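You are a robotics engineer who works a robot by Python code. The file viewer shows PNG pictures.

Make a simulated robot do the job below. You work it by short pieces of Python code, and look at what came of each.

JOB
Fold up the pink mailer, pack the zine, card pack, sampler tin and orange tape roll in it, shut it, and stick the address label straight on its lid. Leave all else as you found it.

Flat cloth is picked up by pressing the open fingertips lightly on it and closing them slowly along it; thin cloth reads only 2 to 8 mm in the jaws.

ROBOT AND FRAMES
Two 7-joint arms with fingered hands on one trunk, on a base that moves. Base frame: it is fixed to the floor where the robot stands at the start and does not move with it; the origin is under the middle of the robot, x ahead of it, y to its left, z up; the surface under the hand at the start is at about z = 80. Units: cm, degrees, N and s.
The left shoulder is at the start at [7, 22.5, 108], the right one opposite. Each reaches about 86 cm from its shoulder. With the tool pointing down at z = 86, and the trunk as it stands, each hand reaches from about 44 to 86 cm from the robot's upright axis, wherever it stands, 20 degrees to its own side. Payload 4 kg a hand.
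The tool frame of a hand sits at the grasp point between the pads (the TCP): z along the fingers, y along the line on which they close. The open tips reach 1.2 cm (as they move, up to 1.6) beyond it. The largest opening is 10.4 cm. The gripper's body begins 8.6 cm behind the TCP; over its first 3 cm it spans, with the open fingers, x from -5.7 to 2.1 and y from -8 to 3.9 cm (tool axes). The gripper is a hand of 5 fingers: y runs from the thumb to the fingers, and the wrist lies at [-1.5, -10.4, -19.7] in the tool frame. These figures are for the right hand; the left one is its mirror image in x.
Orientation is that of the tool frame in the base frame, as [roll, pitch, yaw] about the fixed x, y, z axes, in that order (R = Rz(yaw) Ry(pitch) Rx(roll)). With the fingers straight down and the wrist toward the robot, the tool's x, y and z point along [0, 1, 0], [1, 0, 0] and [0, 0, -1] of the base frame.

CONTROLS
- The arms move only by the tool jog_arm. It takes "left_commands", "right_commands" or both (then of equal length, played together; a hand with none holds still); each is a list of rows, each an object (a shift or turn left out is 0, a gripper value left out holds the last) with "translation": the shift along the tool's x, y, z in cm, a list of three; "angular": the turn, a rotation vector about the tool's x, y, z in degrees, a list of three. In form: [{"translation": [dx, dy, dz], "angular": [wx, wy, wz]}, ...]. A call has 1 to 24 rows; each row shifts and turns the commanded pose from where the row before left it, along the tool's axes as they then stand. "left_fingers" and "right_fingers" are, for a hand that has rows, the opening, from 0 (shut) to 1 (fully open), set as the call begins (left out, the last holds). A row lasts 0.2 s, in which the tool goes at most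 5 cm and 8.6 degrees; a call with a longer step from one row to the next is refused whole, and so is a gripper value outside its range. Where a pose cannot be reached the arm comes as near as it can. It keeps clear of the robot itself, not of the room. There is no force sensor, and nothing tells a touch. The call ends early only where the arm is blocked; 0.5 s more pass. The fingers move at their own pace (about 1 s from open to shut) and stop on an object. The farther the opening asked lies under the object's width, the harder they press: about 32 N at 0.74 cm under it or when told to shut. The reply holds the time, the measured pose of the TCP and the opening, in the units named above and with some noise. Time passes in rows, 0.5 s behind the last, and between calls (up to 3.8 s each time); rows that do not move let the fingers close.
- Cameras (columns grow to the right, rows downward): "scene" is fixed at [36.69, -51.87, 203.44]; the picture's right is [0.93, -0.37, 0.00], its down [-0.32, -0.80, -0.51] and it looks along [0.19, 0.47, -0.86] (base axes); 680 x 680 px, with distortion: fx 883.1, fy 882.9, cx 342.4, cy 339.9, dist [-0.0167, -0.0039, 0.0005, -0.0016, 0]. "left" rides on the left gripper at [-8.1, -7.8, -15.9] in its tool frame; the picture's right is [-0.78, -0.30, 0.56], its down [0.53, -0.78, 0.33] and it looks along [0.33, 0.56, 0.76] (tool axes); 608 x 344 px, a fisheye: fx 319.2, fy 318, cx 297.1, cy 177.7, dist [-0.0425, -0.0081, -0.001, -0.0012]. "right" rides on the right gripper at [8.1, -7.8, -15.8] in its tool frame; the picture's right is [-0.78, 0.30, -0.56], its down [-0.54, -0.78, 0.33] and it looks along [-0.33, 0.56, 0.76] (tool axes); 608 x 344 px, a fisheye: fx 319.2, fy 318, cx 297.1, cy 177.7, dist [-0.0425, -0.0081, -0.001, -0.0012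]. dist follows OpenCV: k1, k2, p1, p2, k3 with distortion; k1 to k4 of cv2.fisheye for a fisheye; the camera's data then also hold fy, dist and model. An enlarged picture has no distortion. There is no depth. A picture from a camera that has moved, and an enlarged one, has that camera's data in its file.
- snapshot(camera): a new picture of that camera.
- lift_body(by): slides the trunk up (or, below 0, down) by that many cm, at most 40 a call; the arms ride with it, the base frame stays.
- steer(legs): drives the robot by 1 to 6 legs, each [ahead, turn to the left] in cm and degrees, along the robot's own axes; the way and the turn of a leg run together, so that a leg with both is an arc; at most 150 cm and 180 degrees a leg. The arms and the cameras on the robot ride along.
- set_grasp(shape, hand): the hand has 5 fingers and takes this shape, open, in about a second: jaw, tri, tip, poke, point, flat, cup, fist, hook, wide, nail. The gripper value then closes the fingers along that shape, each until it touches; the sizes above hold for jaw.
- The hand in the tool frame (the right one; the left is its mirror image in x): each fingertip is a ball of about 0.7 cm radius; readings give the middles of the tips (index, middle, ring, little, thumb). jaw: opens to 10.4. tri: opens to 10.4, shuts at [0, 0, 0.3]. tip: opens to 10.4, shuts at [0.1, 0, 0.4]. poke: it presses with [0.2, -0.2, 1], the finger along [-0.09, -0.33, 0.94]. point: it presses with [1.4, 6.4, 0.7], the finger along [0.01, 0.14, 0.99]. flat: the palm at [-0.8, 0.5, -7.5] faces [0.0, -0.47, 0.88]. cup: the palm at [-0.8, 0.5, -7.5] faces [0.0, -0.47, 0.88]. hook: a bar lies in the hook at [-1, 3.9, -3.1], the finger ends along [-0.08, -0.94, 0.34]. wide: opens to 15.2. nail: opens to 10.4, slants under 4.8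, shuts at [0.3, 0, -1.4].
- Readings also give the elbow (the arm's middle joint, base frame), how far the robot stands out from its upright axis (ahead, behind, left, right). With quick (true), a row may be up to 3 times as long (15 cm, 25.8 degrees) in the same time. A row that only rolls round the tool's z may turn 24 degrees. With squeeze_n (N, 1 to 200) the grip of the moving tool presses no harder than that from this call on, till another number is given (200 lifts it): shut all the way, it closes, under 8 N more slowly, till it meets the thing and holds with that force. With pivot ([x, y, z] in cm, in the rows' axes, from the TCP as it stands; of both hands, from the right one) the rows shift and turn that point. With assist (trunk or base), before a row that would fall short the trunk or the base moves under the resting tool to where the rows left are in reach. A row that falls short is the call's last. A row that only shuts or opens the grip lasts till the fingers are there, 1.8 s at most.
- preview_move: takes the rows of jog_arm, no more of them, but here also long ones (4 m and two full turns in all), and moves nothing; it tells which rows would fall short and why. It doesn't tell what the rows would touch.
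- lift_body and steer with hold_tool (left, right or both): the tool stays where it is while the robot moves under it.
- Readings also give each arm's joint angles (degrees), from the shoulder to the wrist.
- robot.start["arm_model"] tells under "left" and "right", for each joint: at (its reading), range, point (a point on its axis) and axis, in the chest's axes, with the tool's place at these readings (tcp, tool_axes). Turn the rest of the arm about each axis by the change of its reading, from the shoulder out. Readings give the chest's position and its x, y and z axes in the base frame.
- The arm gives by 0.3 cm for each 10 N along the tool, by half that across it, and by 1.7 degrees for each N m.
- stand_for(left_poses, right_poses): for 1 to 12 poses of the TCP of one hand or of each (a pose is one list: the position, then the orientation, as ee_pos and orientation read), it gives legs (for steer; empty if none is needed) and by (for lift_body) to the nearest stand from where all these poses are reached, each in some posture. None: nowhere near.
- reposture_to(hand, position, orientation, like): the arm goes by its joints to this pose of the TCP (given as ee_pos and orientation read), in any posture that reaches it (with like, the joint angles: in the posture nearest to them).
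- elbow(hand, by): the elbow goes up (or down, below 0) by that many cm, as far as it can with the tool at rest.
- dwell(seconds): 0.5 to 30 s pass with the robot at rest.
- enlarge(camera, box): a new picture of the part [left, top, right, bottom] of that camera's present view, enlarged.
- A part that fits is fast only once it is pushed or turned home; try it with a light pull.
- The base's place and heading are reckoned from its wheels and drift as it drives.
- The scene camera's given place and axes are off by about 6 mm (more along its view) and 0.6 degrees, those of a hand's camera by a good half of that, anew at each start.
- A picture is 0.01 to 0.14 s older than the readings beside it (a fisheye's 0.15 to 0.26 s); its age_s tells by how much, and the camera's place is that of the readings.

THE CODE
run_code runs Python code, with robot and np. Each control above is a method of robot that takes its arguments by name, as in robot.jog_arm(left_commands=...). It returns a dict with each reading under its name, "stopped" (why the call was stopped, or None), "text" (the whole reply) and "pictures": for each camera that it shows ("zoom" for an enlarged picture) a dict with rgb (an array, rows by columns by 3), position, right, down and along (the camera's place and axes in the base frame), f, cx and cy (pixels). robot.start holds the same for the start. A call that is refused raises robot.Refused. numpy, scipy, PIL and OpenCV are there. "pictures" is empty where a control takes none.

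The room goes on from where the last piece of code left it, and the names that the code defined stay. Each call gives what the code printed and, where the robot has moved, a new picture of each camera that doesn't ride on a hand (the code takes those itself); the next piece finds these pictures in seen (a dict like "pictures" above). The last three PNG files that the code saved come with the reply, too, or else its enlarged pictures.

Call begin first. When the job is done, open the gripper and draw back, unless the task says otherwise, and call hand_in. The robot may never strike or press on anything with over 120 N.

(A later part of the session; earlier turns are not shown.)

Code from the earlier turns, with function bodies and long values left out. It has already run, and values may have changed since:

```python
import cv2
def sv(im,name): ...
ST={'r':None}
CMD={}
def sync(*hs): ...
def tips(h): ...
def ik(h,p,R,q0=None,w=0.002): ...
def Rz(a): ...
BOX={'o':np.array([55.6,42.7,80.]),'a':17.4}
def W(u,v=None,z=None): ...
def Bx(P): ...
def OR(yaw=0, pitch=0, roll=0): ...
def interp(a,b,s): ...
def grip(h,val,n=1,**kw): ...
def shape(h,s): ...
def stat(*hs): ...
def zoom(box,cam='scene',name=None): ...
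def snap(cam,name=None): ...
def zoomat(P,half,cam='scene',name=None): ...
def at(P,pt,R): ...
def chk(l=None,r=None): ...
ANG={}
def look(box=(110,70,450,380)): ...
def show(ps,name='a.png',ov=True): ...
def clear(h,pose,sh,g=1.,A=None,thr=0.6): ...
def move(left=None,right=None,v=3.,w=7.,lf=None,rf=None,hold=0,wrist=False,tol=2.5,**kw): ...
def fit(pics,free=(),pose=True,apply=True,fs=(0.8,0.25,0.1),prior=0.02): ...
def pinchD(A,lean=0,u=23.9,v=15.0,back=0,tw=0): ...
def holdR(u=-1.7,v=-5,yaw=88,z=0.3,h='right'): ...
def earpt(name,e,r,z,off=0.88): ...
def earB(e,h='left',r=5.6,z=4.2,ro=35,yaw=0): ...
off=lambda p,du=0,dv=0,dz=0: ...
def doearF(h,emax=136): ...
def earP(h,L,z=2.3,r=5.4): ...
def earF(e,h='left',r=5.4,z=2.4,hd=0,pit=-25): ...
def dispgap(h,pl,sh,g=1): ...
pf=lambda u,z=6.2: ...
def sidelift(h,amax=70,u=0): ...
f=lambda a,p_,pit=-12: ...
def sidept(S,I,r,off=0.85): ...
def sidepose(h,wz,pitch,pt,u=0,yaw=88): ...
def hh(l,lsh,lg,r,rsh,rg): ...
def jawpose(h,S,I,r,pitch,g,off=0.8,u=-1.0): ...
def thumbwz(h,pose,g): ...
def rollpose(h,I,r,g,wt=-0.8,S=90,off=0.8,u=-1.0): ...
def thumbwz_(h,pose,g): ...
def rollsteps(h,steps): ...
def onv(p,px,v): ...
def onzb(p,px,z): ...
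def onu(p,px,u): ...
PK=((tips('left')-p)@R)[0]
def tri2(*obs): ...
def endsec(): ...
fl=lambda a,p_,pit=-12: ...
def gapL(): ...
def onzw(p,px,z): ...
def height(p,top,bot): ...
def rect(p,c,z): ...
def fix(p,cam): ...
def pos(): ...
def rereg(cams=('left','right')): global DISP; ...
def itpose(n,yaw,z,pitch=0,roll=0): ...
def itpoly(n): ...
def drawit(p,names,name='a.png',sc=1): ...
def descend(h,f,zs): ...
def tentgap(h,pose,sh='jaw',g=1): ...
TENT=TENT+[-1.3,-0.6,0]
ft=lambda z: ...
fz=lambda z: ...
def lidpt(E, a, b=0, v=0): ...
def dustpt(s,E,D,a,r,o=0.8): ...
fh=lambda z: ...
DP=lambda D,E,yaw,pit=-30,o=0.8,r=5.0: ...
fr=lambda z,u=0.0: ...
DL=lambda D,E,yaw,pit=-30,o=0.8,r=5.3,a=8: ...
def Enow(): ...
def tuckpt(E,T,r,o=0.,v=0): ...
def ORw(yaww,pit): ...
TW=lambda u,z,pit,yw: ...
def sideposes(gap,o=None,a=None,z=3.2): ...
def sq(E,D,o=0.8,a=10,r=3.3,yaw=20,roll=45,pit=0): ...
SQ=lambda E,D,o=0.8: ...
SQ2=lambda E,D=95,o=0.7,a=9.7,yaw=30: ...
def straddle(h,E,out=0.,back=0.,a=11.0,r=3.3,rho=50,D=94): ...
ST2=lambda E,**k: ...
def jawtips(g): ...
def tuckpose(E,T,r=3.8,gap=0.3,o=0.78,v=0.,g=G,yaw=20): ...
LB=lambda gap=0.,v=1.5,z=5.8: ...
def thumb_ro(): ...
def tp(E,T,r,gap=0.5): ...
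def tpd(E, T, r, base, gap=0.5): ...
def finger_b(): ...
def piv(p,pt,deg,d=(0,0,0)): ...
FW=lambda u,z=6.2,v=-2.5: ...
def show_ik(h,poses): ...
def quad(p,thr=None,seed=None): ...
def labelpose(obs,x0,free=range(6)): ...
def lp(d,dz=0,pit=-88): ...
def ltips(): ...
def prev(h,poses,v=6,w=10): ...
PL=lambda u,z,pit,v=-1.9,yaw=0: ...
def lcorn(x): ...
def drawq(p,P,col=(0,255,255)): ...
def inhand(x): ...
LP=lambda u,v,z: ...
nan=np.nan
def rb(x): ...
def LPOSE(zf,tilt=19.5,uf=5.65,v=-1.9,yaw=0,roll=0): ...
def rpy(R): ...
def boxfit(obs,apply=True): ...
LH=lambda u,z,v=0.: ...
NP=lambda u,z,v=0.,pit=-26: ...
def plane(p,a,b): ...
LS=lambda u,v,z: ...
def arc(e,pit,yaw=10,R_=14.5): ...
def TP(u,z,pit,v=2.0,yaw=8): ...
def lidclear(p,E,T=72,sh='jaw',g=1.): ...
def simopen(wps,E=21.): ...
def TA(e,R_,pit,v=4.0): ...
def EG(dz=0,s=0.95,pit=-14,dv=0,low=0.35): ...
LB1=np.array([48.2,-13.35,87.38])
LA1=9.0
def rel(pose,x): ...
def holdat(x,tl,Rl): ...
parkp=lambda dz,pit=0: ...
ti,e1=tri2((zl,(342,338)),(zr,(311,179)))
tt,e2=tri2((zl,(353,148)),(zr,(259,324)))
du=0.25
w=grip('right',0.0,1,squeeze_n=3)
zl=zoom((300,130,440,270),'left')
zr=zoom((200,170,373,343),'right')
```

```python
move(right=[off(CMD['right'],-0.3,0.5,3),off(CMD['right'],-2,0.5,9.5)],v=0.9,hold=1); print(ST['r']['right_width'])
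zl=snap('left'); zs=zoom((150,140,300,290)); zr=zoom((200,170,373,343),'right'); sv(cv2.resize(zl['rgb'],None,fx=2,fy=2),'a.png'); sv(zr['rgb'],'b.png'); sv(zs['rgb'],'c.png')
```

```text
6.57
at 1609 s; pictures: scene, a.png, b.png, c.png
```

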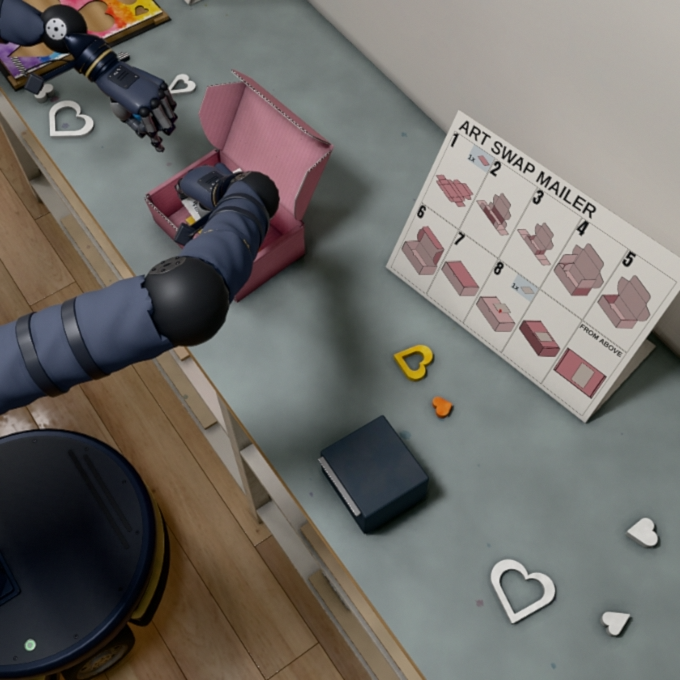

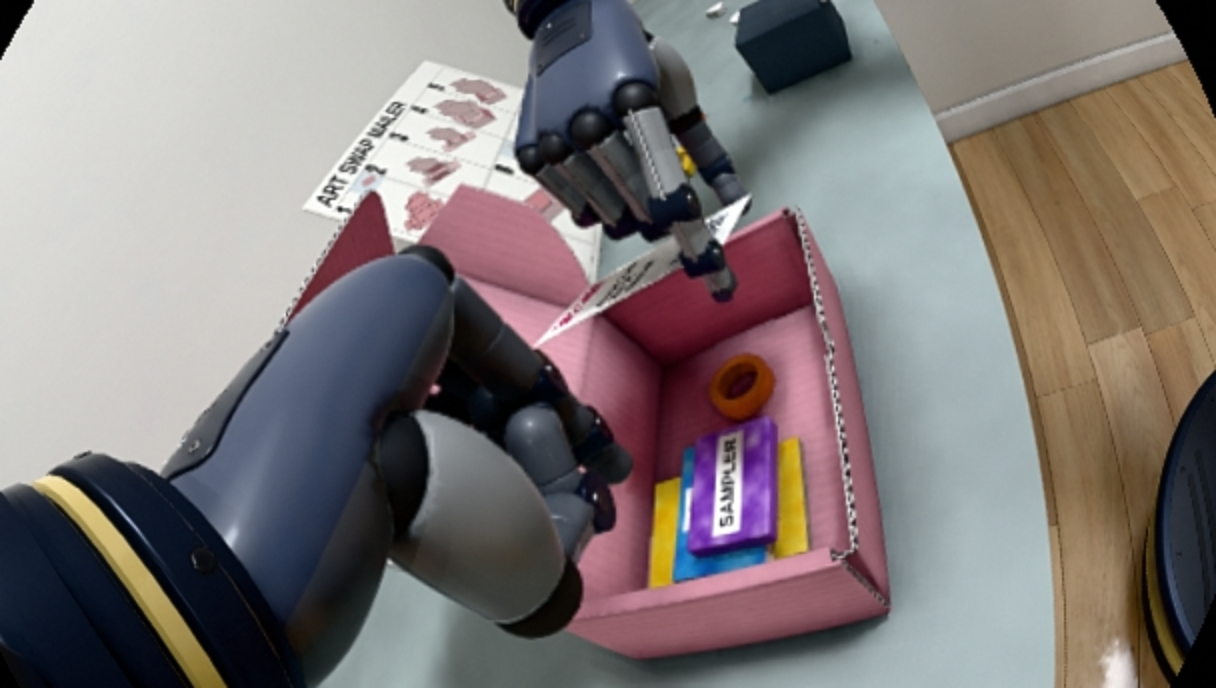

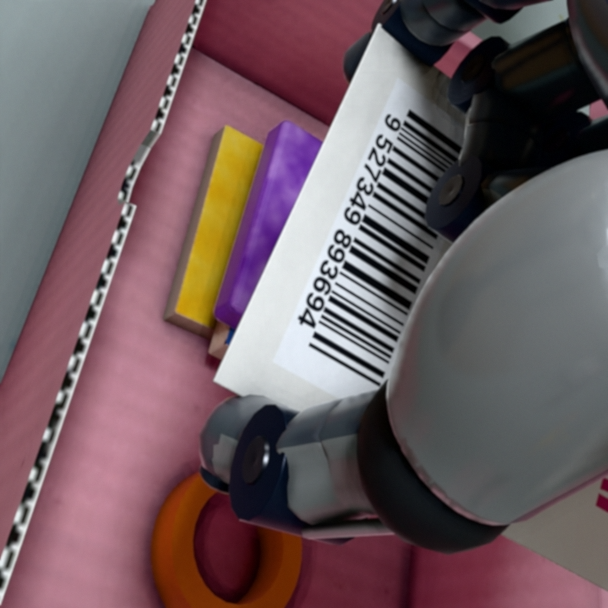

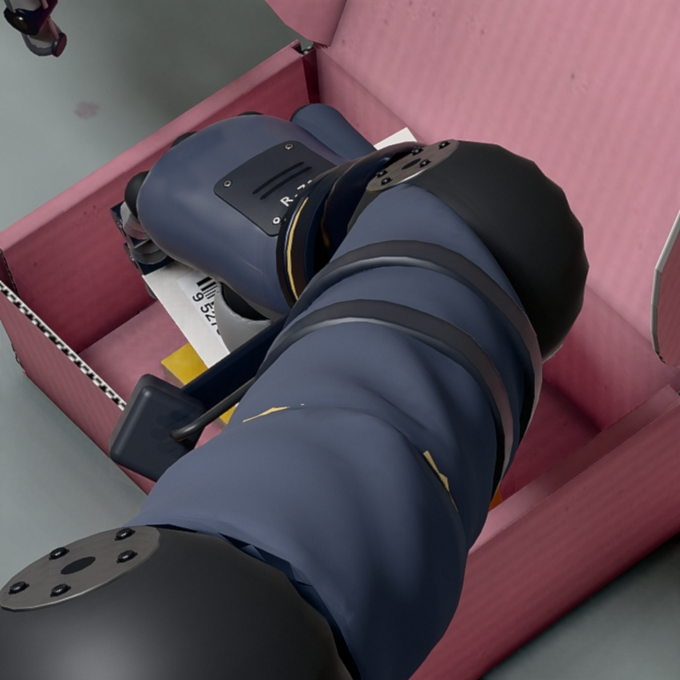

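```python
qs=np.array([(407,126),(nan,nan),(nan,nan),(143,278)],float)
ql=np.array([(266.5,174),(nan,nan),(375.5,97),(nan,nan)],float)
qr=np.array([(nan,nan),(nan,nan),(214,382),(380,25)],float)
x,e=labelpose([(zs,qs),(zl,ql),(zr,qr)],np.r_[W(-7,-3,13),15,0,25]); print(np.round(x,2),round(e,2),np.round(Bx(lcorn(x)),2).tolist())
tl,Rl=rel(CMD['right'],x); print(np.round(tl,2),np.round(Rl,2))
parkp=lambda dz,roll=0,pit=0,dx=0,dy=0:holdat(np.r_[LB1+Rz(LA1)@np.array([dx,dy,dz]),LA1,pit,roll],tl,Rl)
way=[off(CMD['right'],-5,-3,0),off(CMD['right'],-6.5,-18,0),parkp(4,roll=8)]
print(prev('right',way+[parkp(0.3,roll=0)])); show_ik('right',way+[parkp(0.3,roll=0)])
```

```text
[47.33 34.63 93.86 17.47  4.48 22.84] 0.19 [[4.68, 0.16, 14.41], [4.34, -6.84, 11.47], [-7.03, -6.65, 12.36], [-6.68, 0.35, 15.3]]
[ 1.31 -0.1  -0.47] [[-1.    0.   -0.09]
 [ 0.02  0.98 -0.19]
 [ 0.08 -0.19 -0.98]]
every row is in reach
right fingertips at the last pose, as now bent (base frame): [[49.0, -9.5, 86.3], [49.9, -12.6, 92.6], [51.4, -12.4, 93.7], [52.4, -12.2, 94.4], [50.1, -17.4, 87.9]]
[ 108.   30. -133.   95.   -9.   32.   90.] 0.0 elb [-29. -38.  47.] wr [-10. -20.  31.]
[ 111.   47. -138.   92.  -13.   48.   81.] 0.0 elb [-36. -46.  46.] wr [-11. -35.  31.]
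[ 121.   75. -145.   80.  -39.   66.   75.] 0.0 elb [-50. -52.  43.] wr [-22. -58.  31.]
[ 117.   73. -145.   83.  -47.   58.   80.] 0.0 elb [-49. -52.  43.] wr [-21. -56.  29.]
at 1609 s; pictures: scene
```

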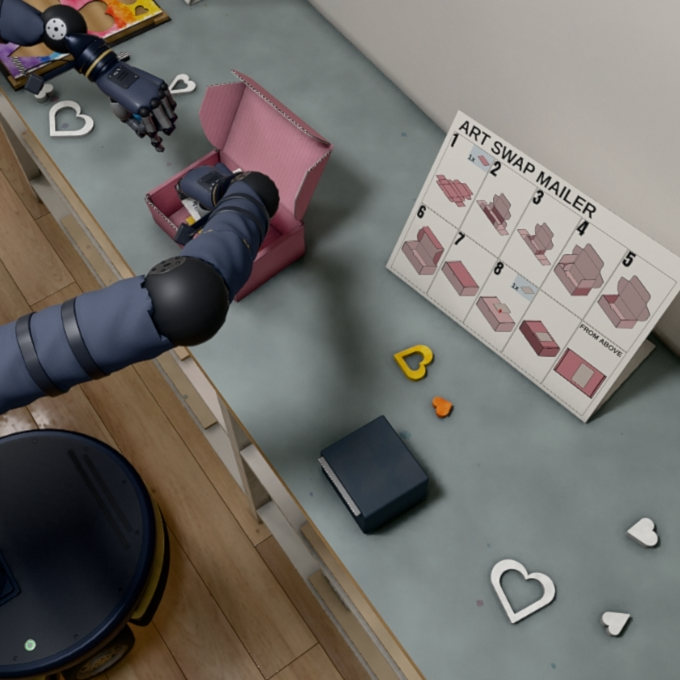

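```python
move(right=way[:2]+[parkp(4,roll=4,dx=-0.4),parkp(2,roll=0,dx=-0.4)],v=1.8,w=4,hold=2); print(ST['r']['right_width']); stat('right')
zs=zoom((280,385,460,565)); zr=snap('right'); sv(zs['rgb'],'a.png'); sv(cv2.resize(zr['rgb'],None,fx=2,fy=2),'b.png')
zl=zoomat(LB1+[4,0,0],35,'left'); sv(zl['rgb'],'c.png')
```

```text
6.57
right tip w 6.57 tcp [-20.35 -49.33   9.  ] y [ 0.17  0.97 -0.19] z [ 0.05 -0.2  -0.98] q [102.8, 78.7, -121.9, 85.0, -57.7, 65.6, 85.3] elb [-51. -53.  40.]
   idx [-19.66 -45.51   7.93] mid [-19.78 -48.81  14.23] thb [-20.99 -53.43   9.58]
at 1616 s; pictures: scene, a.png, b.png, c.png
```

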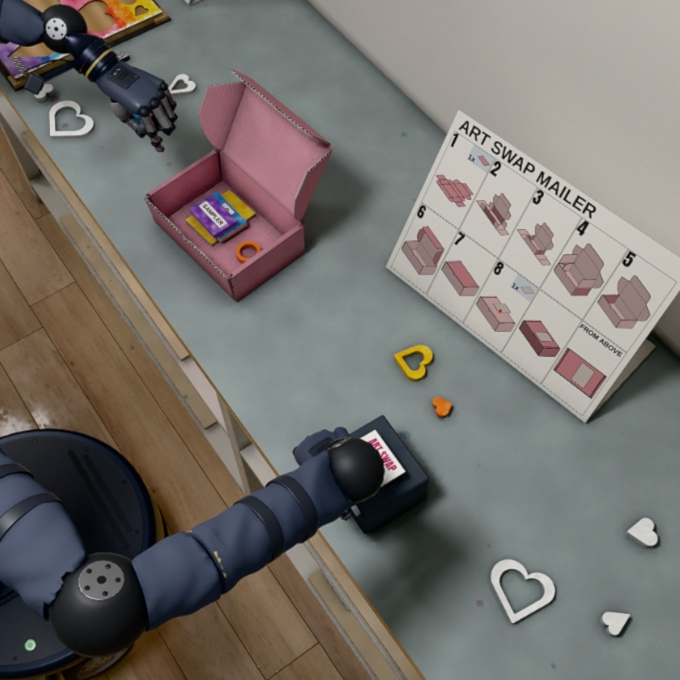

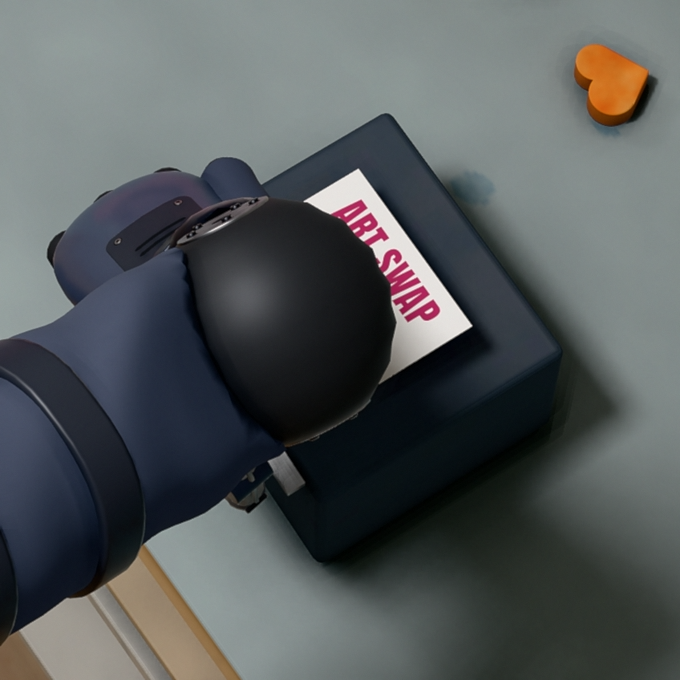

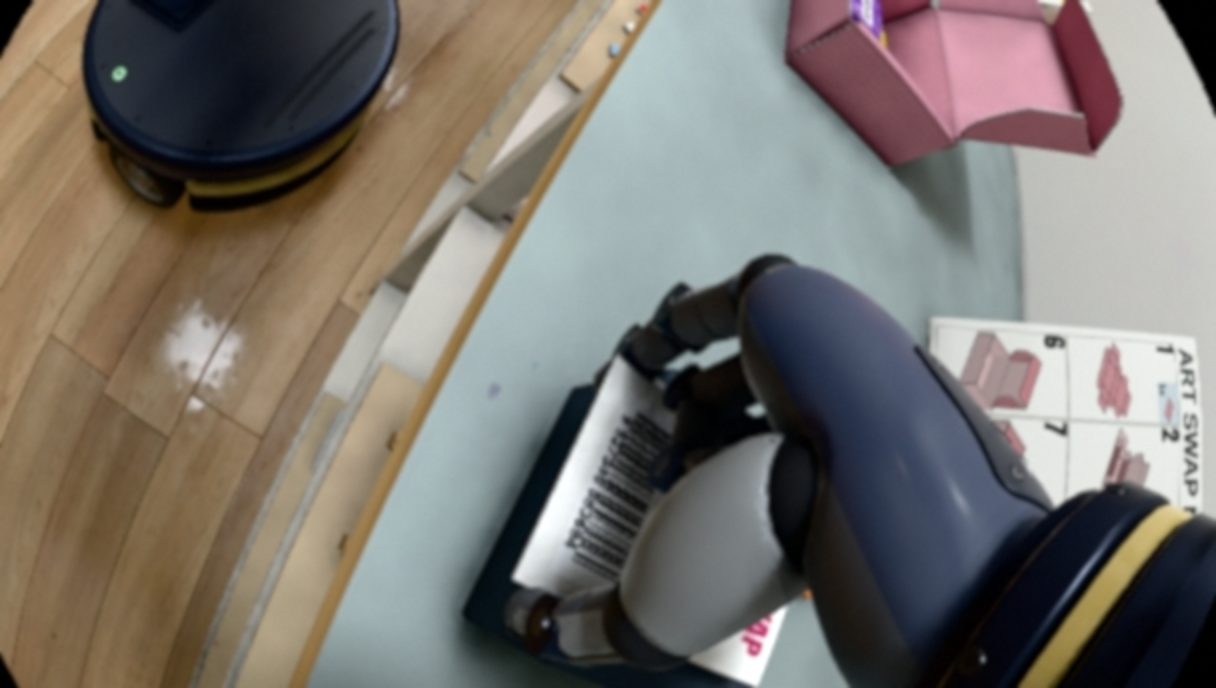

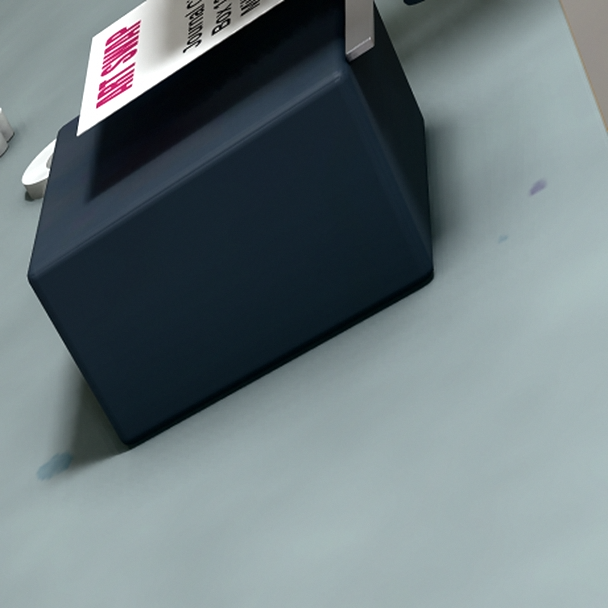

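```python
qs=np.array([(359,168),(473,325),(nan,nan),(nan,nan)],float)
ql=np.array([(77,136),(93,37),(nan,nan),(nan,nan)],float)
qr=np.array([(nan,nan),(378.5,343),(255.5,289.5),(310,178)],float)
x,e=labelpose([(zs,qs),(zl,ql),(zr,qr)],np.r_[LB1+[-0.4,0,2],9,0,0]); print(np.round(x,2),round(e,2),np.round((lcorn(x)-LB1)@Rz(LA1),2).tolist())
print('disp top',np.round((W(*tri2((zs,(387,114)),(zl,(28,275)))[0])-LB1)@Rz(LA1),2),'tips',np.round((tips('right')[[0,4]]-LB1)@Rz(LA1),2).tolist())
move(left=[(W(-5,11,15),OR(-85,-32))],v=2)
move(right=[parkp(0.7,dx=-0.3)],v=0.4,hold=2)
zl=zoomat(LB1+[4,0,0],32,'left'); sv(zl['rgb'],'c.png')
```

```text
[ 48.09 -13.49  89.82   8.41   1.55  -2.66] 0.26 [[11.3, 3.55, 1.95], [11.23, -4.04, 2.31], [-0.16, -3.92, 2.61], [-0.09, 3.67, 2.26]]
disp top [14.14  5.74 -0.34] tips [[0.93, 3.65, 0.58], [0.91, -4.39, 2.23]]
at 1619 s; pictures: scene, c.png
```

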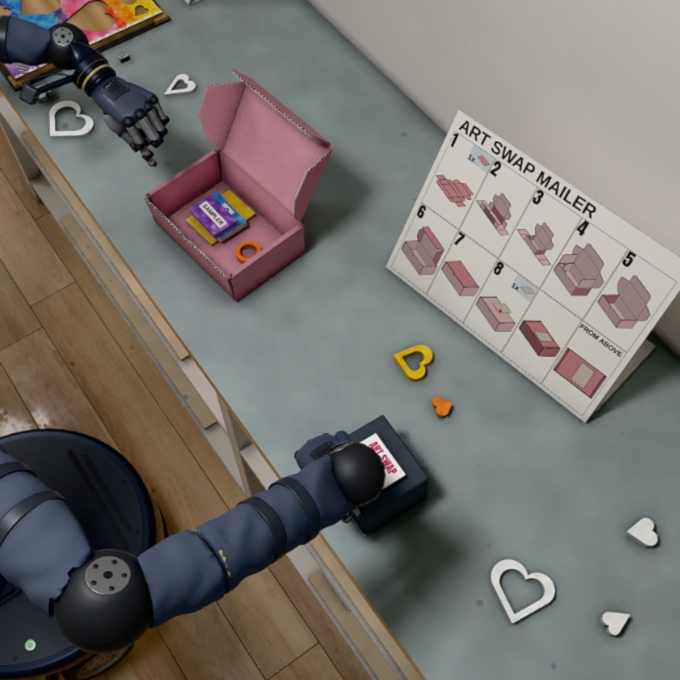

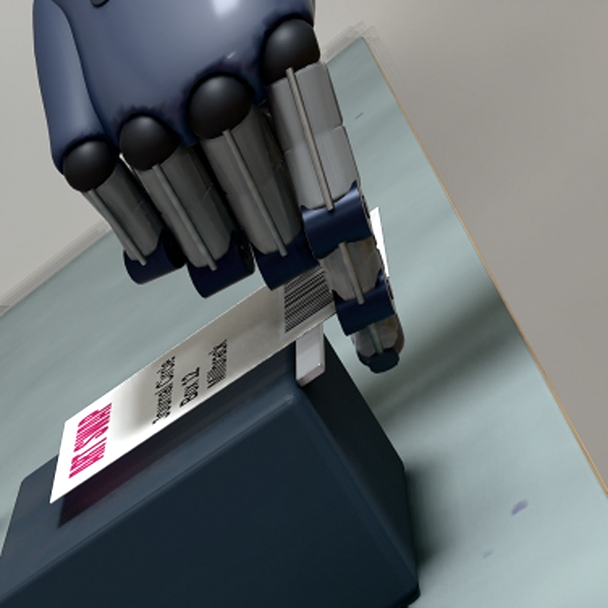

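```python
move(right=[parkp(-0.15,dx=-0.15,roll=2.4,pit=-1.2)],v=0.25,w=1,hold=2)
za=zoomat(LB1+[4,0,0],32,'left')
print(grip('right',0.72,3),grip('right',0.9,4,squeeze_n=200))
zb=zoomat(LB1+[4,0,0],32,'left'); sv(np.hstack([za['rgb'],zb['rgb']]),'c.png')
sv(cv2.resize(snap('right')['rgb'],None,fx=2,fy=2),'b.png')
```

```text
7.3 9.12
at 1623 s; pictures: scene, c.png, b.png
```

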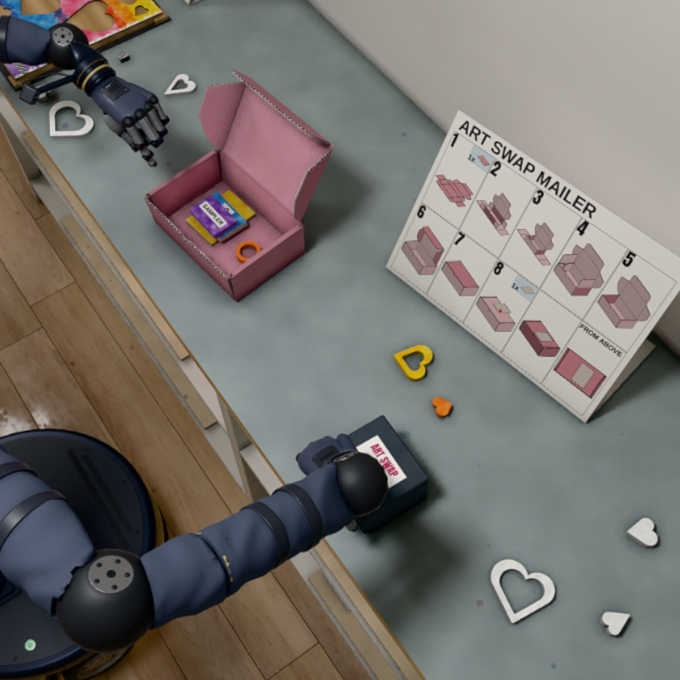

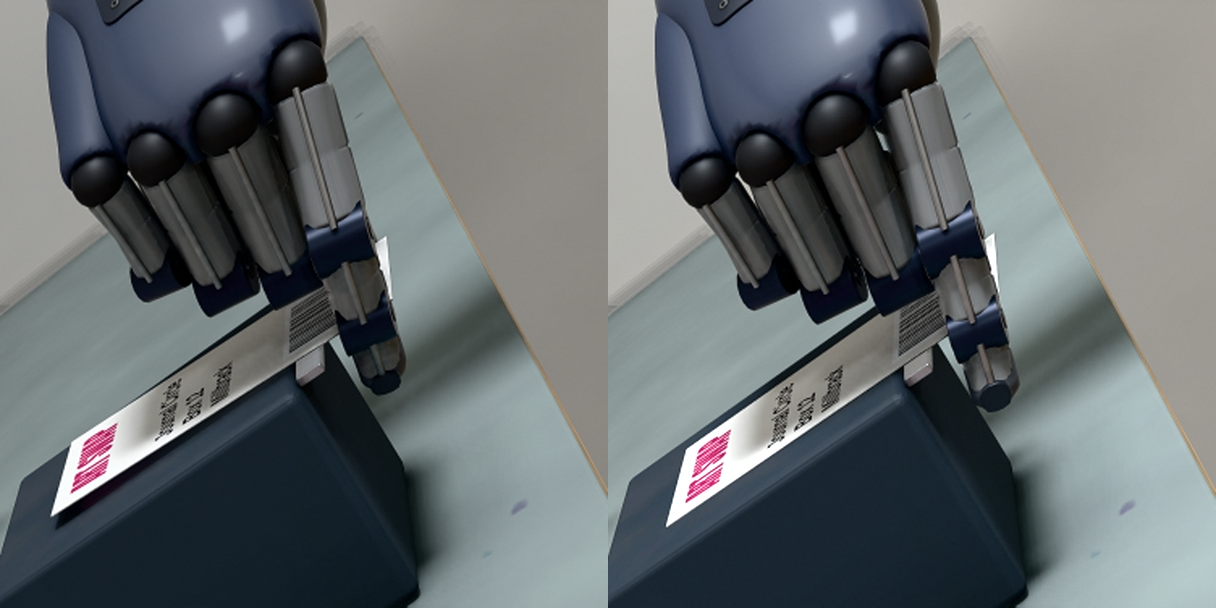

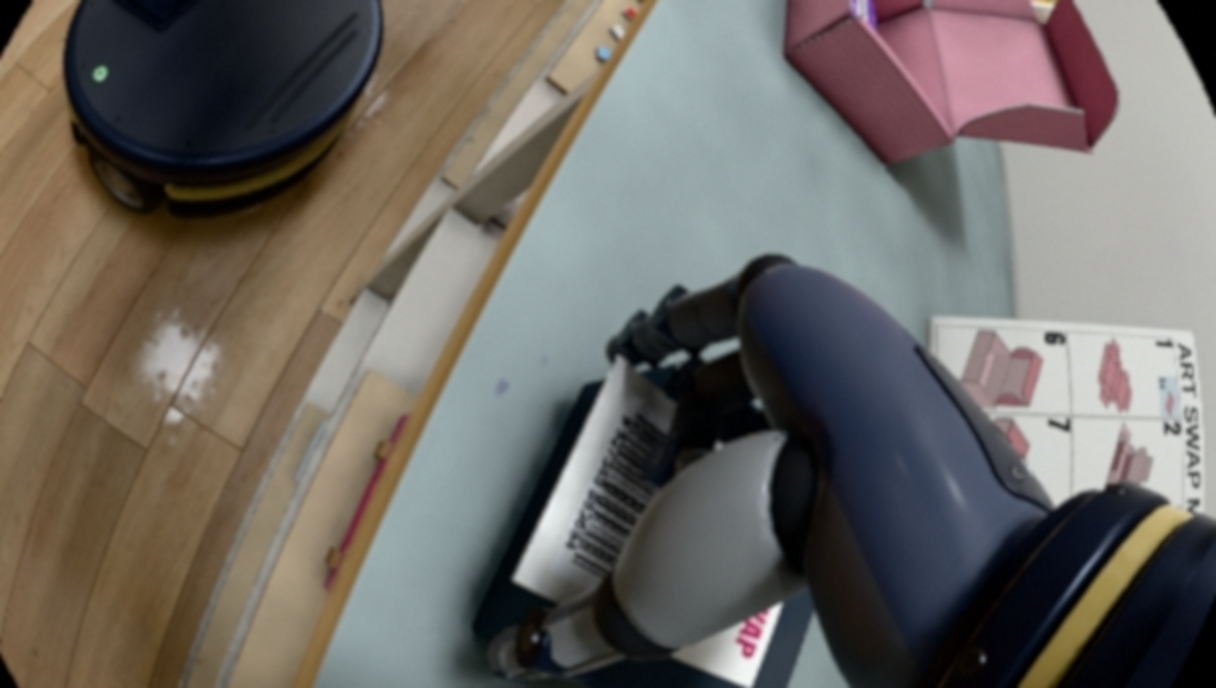

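```python
grip('right',1.0,3); p0=CMD['right']; d=Rz(LA1)@np.array([-1,0,0.])
move(right=[(p0[0]+d*2.8+[0,0,0.6],p0[1]),(p0[0]+d*3.5+[0,0,8],p0[1])],v=0.6)
move(right=[(W(-8,-30,22),OR(60,-25))],v=2)
zs=zoom((295,400,445,550)); sv(zs['rgb'],'a.png')
ps=look((130,60,400,330)); fit(ps,('L','T','Dl','Dr','B','F'),fs=(0.2,0.1)); print(BOX,Enow()); show(ps,'b.png'); stat(); pos()
```

```text
fit d [-0.01  0.08 -0.08] {'L': -30.7, 'T': 75.0, 'Dl': 68.9, 'Dr': 74.5, 'B': 86.8, 'F': 85.4} med 0.06
{'o': array([52.81, 39.85, 80.03]), 'a': np.float64(18.320345482600736)} 123.9454025005557
left poke w 0.0 tcp [-5.   10.84 15.03] y [ 0.07 -0.85  0.53] z [ 0.05 -0.52 -0.85] q [65.1, 57.8, -78.9, 93.5, -35.0, 42.5, 99.5] elb [-29.  49.  32.]
   idx [-5.28 10.58 14.84] mid [-4.44 13.7  18.87] thb [-5.86 13.23 18.36]
right tip w 10.32 tcp [ -8.   -30.12  21.98] y [0.45 0.79 0.42] z [ 0.21  0.36 -0.91] q [98.8, 69.5, -108.5, 90.8, -26.2, 47.4, 102.7] elb [-46. -52.  41.]
   idx [ -5.42 -25.48  24.22] mid [ -8.36 -32.53  26.13] thb [-10.68 -34.71  19.28]
robot [-4.78, 24.12, 11.5] box-frame [-59.6   3.2] -6.8 chest z 39.519999999999996
at 1631 s; pictures: scene, a.png, b.png
```

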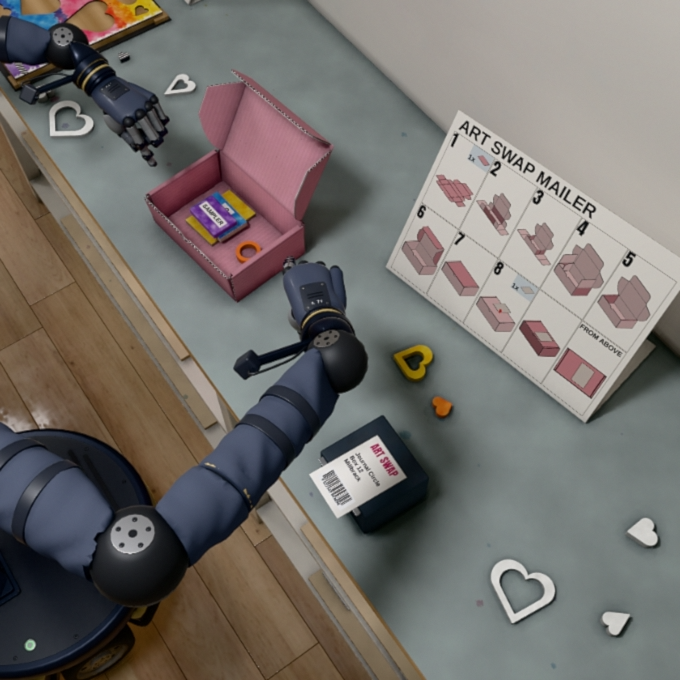

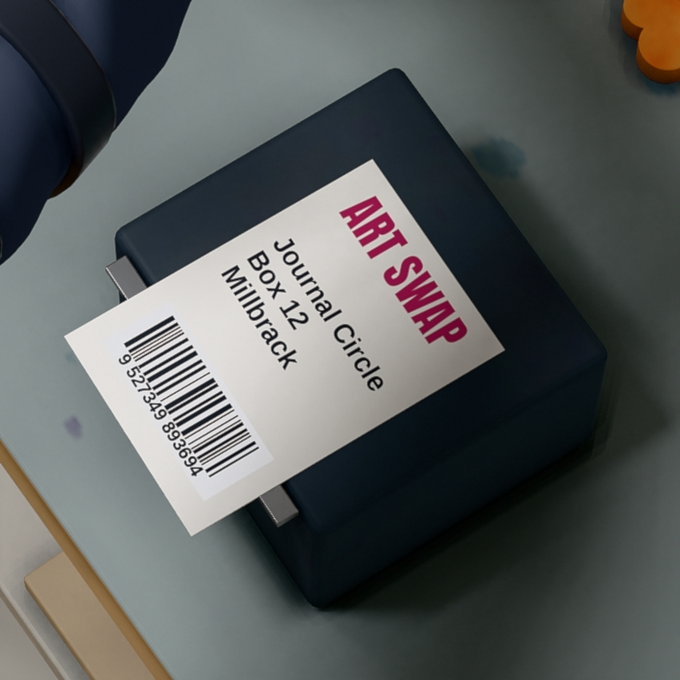

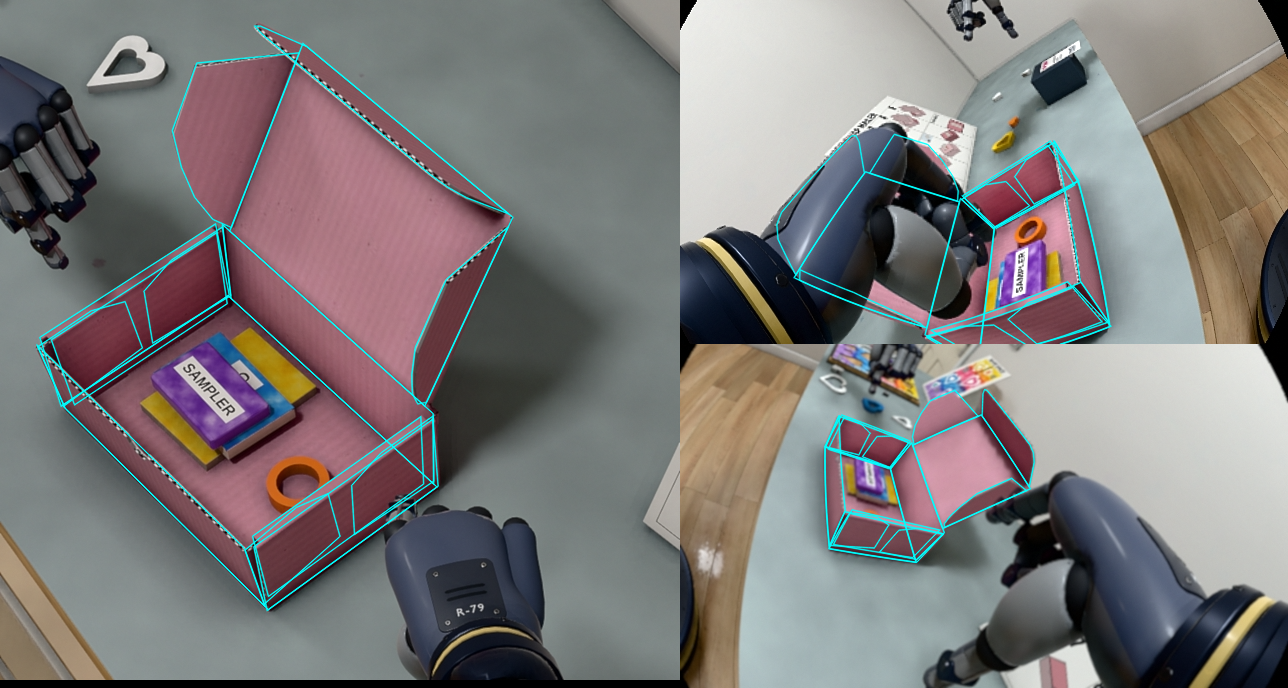

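```python
import linecache
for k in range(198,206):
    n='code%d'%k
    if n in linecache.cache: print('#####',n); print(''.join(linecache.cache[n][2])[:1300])
ANG.update(B=86)
for E,rho in((124,70),(124,60),(110,60),(95,52),(80,48),(60,42),(40,35)):
    l,r_=ST2(E,a=10.6,D=91,rho=rho); A=dict(ANG,Dl=91,Dr=91,L=94-E)
    print(E,rho,clear('left',l,'tip',0.33,A,thr=0.3),tentgap('right',r_,'tip',0.33)); chk(l,r_)
```

```text
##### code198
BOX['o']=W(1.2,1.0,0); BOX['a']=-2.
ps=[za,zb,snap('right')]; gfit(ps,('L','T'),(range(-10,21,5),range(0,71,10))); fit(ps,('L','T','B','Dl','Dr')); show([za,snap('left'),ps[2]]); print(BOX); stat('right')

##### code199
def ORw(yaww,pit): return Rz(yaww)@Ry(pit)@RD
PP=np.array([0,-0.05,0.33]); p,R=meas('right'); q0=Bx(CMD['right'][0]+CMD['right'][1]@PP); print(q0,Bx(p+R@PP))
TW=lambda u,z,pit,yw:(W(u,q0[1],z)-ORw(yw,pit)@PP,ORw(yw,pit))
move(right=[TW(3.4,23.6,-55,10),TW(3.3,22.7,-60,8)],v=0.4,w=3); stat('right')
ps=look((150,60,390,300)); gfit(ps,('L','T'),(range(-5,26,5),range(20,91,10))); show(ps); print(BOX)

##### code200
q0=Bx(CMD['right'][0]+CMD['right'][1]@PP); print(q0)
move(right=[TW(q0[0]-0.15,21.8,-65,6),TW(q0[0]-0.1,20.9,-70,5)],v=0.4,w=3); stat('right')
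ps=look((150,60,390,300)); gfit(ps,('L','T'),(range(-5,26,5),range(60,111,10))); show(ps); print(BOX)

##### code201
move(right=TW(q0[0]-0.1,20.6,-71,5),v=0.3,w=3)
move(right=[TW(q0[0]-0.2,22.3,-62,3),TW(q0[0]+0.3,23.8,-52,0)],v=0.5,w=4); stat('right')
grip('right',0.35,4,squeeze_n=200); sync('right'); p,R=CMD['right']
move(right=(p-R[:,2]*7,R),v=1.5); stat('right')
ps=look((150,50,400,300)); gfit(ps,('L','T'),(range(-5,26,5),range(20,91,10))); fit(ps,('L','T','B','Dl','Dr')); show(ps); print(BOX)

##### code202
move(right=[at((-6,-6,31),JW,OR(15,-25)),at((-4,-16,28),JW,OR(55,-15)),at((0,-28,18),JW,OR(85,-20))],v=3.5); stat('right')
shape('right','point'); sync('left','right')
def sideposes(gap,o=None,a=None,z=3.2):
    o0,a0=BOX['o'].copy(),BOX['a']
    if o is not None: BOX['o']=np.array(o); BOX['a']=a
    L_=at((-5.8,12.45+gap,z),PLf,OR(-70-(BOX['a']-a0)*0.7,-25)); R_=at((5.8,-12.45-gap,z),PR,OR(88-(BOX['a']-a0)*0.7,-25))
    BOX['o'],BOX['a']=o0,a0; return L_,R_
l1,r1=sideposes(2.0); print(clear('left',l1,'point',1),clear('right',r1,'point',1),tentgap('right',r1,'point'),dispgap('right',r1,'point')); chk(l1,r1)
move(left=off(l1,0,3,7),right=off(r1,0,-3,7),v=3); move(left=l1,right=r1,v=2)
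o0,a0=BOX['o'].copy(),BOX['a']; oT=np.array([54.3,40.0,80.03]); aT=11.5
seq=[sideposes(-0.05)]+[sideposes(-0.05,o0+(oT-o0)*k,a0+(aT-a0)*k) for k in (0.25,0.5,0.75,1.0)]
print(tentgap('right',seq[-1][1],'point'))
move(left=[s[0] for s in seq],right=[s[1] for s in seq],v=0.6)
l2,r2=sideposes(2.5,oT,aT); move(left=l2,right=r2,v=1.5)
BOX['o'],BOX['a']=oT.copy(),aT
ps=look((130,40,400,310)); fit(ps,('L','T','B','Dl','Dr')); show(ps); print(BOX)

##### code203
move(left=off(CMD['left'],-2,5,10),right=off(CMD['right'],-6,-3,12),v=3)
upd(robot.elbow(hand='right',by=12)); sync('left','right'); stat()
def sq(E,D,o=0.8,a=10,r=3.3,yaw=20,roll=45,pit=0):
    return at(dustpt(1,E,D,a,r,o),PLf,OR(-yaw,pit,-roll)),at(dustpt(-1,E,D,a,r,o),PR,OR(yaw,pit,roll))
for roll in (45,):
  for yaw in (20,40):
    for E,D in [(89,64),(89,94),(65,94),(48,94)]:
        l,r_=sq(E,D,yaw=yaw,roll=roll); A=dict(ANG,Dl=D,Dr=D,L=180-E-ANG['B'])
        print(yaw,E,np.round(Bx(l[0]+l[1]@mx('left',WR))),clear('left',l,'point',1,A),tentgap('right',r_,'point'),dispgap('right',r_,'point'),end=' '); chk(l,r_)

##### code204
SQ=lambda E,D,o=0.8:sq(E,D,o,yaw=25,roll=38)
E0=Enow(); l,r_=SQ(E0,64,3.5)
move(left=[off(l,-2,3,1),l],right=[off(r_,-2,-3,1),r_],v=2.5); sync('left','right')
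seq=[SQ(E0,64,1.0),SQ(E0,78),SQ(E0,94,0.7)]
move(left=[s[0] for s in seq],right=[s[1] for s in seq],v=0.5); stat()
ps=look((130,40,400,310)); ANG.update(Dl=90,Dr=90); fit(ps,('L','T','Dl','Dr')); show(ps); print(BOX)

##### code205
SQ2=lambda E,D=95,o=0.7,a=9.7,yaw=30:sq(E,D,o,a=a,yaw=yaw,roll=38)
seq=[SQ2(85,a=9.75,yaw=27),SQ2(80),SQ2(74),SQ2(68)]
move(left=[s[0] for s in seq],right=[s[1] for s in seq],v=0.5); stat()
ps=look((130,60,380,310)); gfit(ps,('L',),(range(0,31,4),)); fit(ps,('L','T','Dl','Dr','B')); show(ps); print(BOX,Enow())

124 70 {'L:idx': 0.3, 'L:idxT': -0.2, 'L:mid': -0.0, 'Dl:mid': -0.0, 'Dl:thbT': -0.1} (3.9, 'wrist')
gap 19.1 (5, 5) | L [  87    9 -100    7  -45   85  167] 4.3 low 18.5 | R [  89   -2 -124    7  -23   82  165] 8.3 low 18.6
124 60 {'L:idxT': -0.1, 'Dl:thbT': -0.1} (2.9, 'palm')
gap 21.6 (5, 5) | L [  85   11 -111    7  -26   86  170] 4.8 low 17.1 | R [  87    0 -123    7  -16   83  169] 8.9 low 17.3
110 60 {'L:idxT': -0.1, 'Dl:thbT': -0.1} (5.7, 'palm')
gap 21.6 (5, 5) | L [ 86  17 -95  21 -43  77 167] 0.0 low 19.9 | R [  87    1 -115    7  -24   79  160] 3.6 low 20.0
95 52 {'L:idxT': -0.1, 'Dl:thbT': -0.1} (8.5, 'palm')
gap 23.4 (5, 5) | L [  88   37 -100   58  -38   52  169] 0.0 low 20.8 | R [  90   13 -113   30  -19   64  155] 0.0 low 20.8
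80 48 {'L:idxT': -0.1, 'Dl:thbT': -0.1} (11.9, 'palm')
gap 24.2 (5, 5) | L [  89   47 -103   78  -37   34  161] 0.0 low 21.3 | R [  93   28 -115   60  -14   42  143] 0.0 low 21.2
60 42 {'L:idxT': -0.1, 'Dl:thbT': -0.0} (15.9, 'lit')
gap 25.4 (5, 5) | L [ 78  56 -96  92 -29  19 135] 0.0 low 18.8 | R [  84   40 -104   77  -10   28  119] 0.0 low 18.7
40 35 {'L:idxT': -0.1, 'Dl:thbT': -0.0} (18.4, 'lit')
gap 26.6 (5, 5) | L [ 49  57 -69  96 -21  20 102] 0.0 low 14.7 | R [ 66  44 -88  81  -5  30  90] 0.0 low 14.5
at 1631 s; pictures: none, as the robot has not moved
```

```python
def emulate(u,v,hd,dz,fn):
    o0,a0=BOX['o'].copy(),BOX['a']; x=ST['r']['robot x, y, heading']
    BOX['a']=x[2]-hd; BOX['o']=np.array([x[0],x[1],80.03-dz])-Rz(BOX['a'])@np.array([u,v,0])
    try: fn()
    finally: BOX['o'],BOX['a']=o0,a0
def tst():
    for E,rho,a in((124,60,10.4),(124,50,10.0),(124,65,10),(110,57,10.4),(95,52,10.4),(60,42,10.4),(38,35,10.4)):
        l,r_=ST2(E,a=a,D=91,rho=rho); print(E,rho,end=' '); chk(l,r_)
for st in((-50.6,2.7,0,0),(-50.6,2.7,0,4)): print(st); emulate(*st,tst)
l,r_=ST2(124,a=10.4,D=91,rho=60,out=4); print(tentgap('right',r_,'tip',0.33),np.round(Bx(np.array(TENT)),1))
```

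```text
(-50.6, 2.7, 0, 0)
124 60 gap 21.6 (5, 5) | L [  89    8 -127   21  -11   83  170] 0.0 low 16.9 | R [  90   15 -122   24  -18   84  170] 0.0 low 17.1
124 50 gap 23.8 (5, 5) | L [  86    7 -140   16    9   86  170] 0.0 low 15.1 | R [  87   14 -131   19   -1   87  170] 0.0 low 15.3
124 65 gap 20.3 (5, 5) | L [  91    9 -126   27  -17   79  170] 0.0 low 17.3 | R [  92   16 -121   30  -23   80  170] 0.0 low 17.5
110 57 gap 22.3 (5, 5) | L [  99   25 -123   59  -19   55  170] 0.0 low 19.3 | R [ 101   31 -125   61  -19   57  168] 0.0 low 19.4
95 52 gap 23.4 (5, 5) | L [  98   38 -115   80  -31   38  170] 0.0 low 20.6 | R [ 106   41 -128   81  -16   39  158] 0.0 low 20.6
60 42 gap 25.4 (5, 5) | L [  85   55 -108  107  -24    9  130] 0.0 low 18.7 | R [  86   63 -109  106  -11   15  116] 0.0 low 18.5
38 35 gap 26.6 (5, 5) | L [ 45  58 -70 109 -26  13 100] 0.0 low 14.2 | R [ 51  66 -79 107   6  20  72] 0.0 low 13.9
(-50.6, 2.7, 0, 4)
124 60 gap 21.6 (5, 5) | L [ 80   4 -93   8 -45  88 169] 0.1 low 12.9 | R [  83   11 -115   14  -24   86  167] 0.0 low 13.1
124 50 gap 23.8 (5, 5) | L [  78    5 -109    7  -21   88  170] 0.5 low 11.1 | R [  79   10 -110    8  -22   90  169] 0.4 low 11.3
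124 65 gap 20.3 (5, 5) | L [  83    8 -105   20  -37   82  170] 0.0 low 13.3 | R [  86   14 -119   24  -25   80  167] 0.0 low 13.5
110 57 gap 22.3 (5, 5) | L [  92   26 -116   57  -26   55  170] 0.0 low 15.3 | R [  96   30 -125   58  -18   56  164] 0.0 low 15.4
95 52 gap 23.4 (5, 5) | L [  90   38 -110   78  -37   38  170] 0.0 low 16.6 | R [ 100   40 -127   79  -15   37  154] 0.0 low 16.6
60 42 gap 25.4 (5, 5) | L [  75   54 -101  104  -25   10  125] 0.0 low 14.7 | R [  76   61 -103  103   -9   15  109] 0.0 low 14.5
38 35 gap 26.6 (5, 5) | L [ 37  54 -65 105 -25  16  94] 0.0 low 10.2 | R [ 45  62 -77 102   7  23  67] 0.0 low 9.9
(0.3, 'palm') [[-54.2 -46.8 -80. ]
 [-59.9 -88.5 -80. ]
 [-50.7 -89.8 -53.2]
 [-45.  -48.  -53.2]]
at 1631 s; pictures: none, as the robot has not moved
```

```python
fmid=np.array([-1.1,5.85,0.4])
def foldp(E,press=0.,pit=None,v=0.5,phi=40):
    # middle fingertip on the fold between lid and tuck flap; phi: from the lid's normal toward its tip
    d=0.8-press; P=lidpt(E,14.55+d*np.sin(np.radians(phi)),d*np.cos(np.radians(phi)),v)
    return at(P,fmid,OR(0,pit if pit is not None else -8+(E-124)*0.25))
res=[]
for yaw in(-35,-50,-65):
  for pit in(-60,-45,-30):
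    for roll in(0,15,30):
        l=at((-8.7,1.0,4.5),PK,OR(yaw,pit,roll)); c=clear('left',l,'poke',1,ANG,thr=1.5)
        oth=min([v for k,v in c.items() if 'idx' not in k]+[1.5]); g_=min(hh(l,'poke',1,foldp(E),'jaw',1.) for E in(124,90,64)); q,e=ik('left',*l)
        if oth>0.6 and g_>2 and e<0.1: print(yaw,pit,roll,oth,g_,np.round(q))
for E in(124,110,95,80,64):
    p=foldp(E); print(E,np.round(ik('right',*p)[0]),round(ik('right',*p)[1],1),clear('right',p,'jaw',1.,dict(ANG,L=94-E),thr=1.0),tentgap('right',p,'jaw',1.))
```

```text
-35 -45 30 0.9 3.0 [ 32.  39. -81. 114. -49. -51.  64.]
124 [  95.    2. -104.   63.   59.  -57.   68.] 0.0 {'L:idx': 0.0, 'L:idxT': -0.1, 'L:mid': 0.5, 'L:midT': -0.1, 'L:rng': 0.8, 'L:rngT': 0.0, 'T:idx': -0.1, 'T:idxT': -0.1, 'T:mid': 0.5, 'T:midT': -0.1, 'T:rng': 0.7, 'T:rngT': 0.0, 'T:litT': 0.9} (18.1, 'litT')
110 [ 103.    5. -111.   76.   57.  -57.   82.] 0.0 {'L:idx': 0.1, 'L:idxT': -0.1, 'L:mid': 0.6, 'L:midT': -0.1, 'L:rng': 0.9, 'L:rngT': 0.1, 'T:idx': 0.1, 'T:idxT': -0.1, 'T:mid': 0.6, 'T:midT': -0.1, 'T:rng': 0.9, 'T:rngT': 0.1} (19.7, 'litT')
95 [ 108.    7. -116.   89.   52.  -59.   96.] 0.0 {'L:idx': 0.3, 'L:idxT': -0.1, 'L:mid': 0.7, 'L:midT': -0.1, 'L:rng': 1.0, 'L:rngT': 0.1, 'T:idx': 0.2, 'T:idxT': -0.1, 'T:mid': 0.7, 'T:midT': -0.1, 'T:rng': 1.0, 'T:rngT': 0.1} (22.0, 'litT')
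80 [ 109.    8. -117.  100.   44.  -65.  106.] 0.0 {'L:idx': 0.4, 'L:idxT': -0.1, 'L:mid': 0.7, 'L:midT': -0.1, 'L:rngT': 0.2, 'T:idx': 0.4, 'T:idxT': -0.1, 'T:mid': 0.7, 'T:midT': -0.1, 'T:rngT': 0.2} (24.7, 'litT')
64 [ 104.   10. -115.  110.   33.  -76.  112.] 0.0 {'L:idx': 0.5, 'L:idxT': -0.0, 'L:mid': 0.8, 'L:midT': -0.1, 'L:rngT': 0.2, 'T:idx': 0.5, 'T:idxT': -0.0, 'T:mid': 0.8, 'T:midT': -0.1, 'T:rngT': 0.2} (27.5, 'litT')
at 1631 s; pictures: none, as the robot has not moved
```

```python
fp=lambda E,press=0.:foldp(E,press,pit=-8,v=-0.5,phi=40+(124-E)*0.15)
for E in(124,95,64): p=fp(E); print(E,np.round(ik('right',*p)[0]),clear('right',p,'jaw',1.,dict(ANG,L=94-E),thr=0.0))
for v_ in(2.5,5):
 for yaw in(-60,-80):
  for pit in(-45,-30):
    for roll in(0,20):
        l=at((-8.8,v_,6.2),PK,OR(yaw,pit,roll)); oth=1.5
        for E in(124,64):
            c=clear('left',l,'poke',1,dict(ANG,L=94-E),thr=1.5); oth=min([v for k,v in c.items() if 'idx' not in k]+[oth])
        g_=min(hh(l,'poke',1,fp(E),'jaw',1.) for E in(124,90,64)); q,e=ik('left',*l)
        print(v_,yaw,pit,roll,oth,g_,np.round(q),round(e,1))
```

```text
124 [  96.    3. -105.   64.   60.  -57.   69.] {'L:idxT': -0.1, 'L:midT': -0.1, 'T:idx': -0.1, 'T:idxT': -0.1, 'T:midT': -0.1}
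95 [ 108.    8. -113.   85.   63.  -59.   84.] {'L:idxT': -0.1, 'L:midT': -0.1, 'T:idxT': -0.1, 'T:midT': -0.1}
64 [ 117.    9. -121.  104.   61.  -59.  103.] {'L:idxT': -0.0, 'L:midT': -0.1, 'T:idxT': -0.0, 'T:midT': -0.1}
2.5 -60 -45 0 0.6 6.1 [ 25.  48. -57. 107. -41.   4.  87.] 0.0
2.5 -60 -45 20 1.3 5.7 [ 26.  49. -61. 111. -58.  -4.  84.] 0.0
2.5 -60 -30 0 1.0 4.1 [  69.   51. -105.  112.  -22.  -13.   92.] 0.0
2.5 -60 -30 20 1.5 3.8 [  66.   50. -104.  117.  -22.  -28.   71.] 0.0
2.5 -80 -45 0 0.5 6.4 [ 38.  47. -65.  93. -27.  31.  77.] 0.0
2.5 -80 -45 20 1.0 6.0 [ 32.  47. -59.  98. -34.  27.  62.] 0.0
2.5 -80 -30 0 1.0 4.4 [ 61.  50. -89.  99. -42.  20. 103.] 0.0
2.5 -80 -30 20 1.4 4.0 [ 63.  52. -96. 107. -49.   4.  91.] 0.0
5 -60 -45 0 0.6 7.9 [ 21.  50. -52. 107. -38.   7.  84.] 0.0
5 -60 -45 20 1.3 7.5 [ 18.  50. -51. 111. -53.   2.  77.] 0.0
5 -60 -30 0 1.0 5.9 [  68.   55. -103.  112.  -25.  -10.   94.] 0.0
5 -60 -30 20 1.5 5.5 [  65.   54. -103.  118.  -24.  -25.   72.] 0.0
5 -80 -45 0 0.5 8.3 [ 37.  50. -64.  93. -24.  33.  75.] 0.0
5 -80 -45 20 1.0 7.8 [ 30.  50. -57.  98. -31.  29.  59.] 0.0
5 -80 -30 0 1.0 6.1 [ 58.  53. -86.  99. -41.  23. 100.] 0.0
5 -80 -30 20 1.4 5.8 [ 57.  56. -88. 108. -50.   9.  90.] 0.0
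at 1631 s; pictures: none, as the robot has not moved
```

```python
LF=lambda u,z=6.0,v=1.8:at((u,v,z),PK,OR(-82,-40,12))
fp=lambda E,press=0.:foldp(E,press,pit=-8,v=1.3,phi=40+(124-E)*0.15)
shape('right','jaw'); sync('right'); E0=Enow()
wr=[(W(0,-16,30),OR(30,-15)),off(fp(E0),1.5,0,9),off(fp(E0),1.5,0,1.2)]
prev_=CMD['right']
for w_ in wr:
    for t in(0.25,0.5,0.75,1): p=interp(prev_,w_,t); print(clear('right',p,'jaw',1.,thr=1.0),end=' ')
    prev_=w_
move(left=[LF(-10.5,12,5),LF(-10.3),LF(-8.8)],v=1.2,hold=1)
move(right=wr,v=2,hold=1); stat()
ps=look((130,40,400,310)); show(ps,'b.png')
```

```text
{} {} {} {} {} {} {} {} {} {} {} {} Traceback (most recent call last):
  File "code328", line 11, in <module>
    move(right=wr,v=2,hold=1); stat()
    ~~~~^^^^^^^^^^^^^^^^^^^^^
  File "code56", line 20, in move
    if 'every row is in reach' not in pv['text']: raise RuntimeError(pv['text'])
                                                  ^^^^^^^^^^^^^^^^^^^^^^^^^^^^^^
RuntimeError: right hand would fall short: row 13, 14, 15, 16, 17, 18, 19, 20 (row 13: joint 5, 7 at its end (1 is at the shoulder); short by 0.8 cm and 1.0 degrees; another posture of the arm reaches the last pose; with assist the robot looks for a place from which the rows are in reach)
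right fingertips at the last pose, as now bent (base frame): [[69.4, 48.5, 101.2], [70.0, 46.9, 101.1], [70.6, 45.3, 101.6], [70.4, 43.7, 103.3], [58.5, 44.2, 99.7]]
at 1636 s; pictures: scene
```

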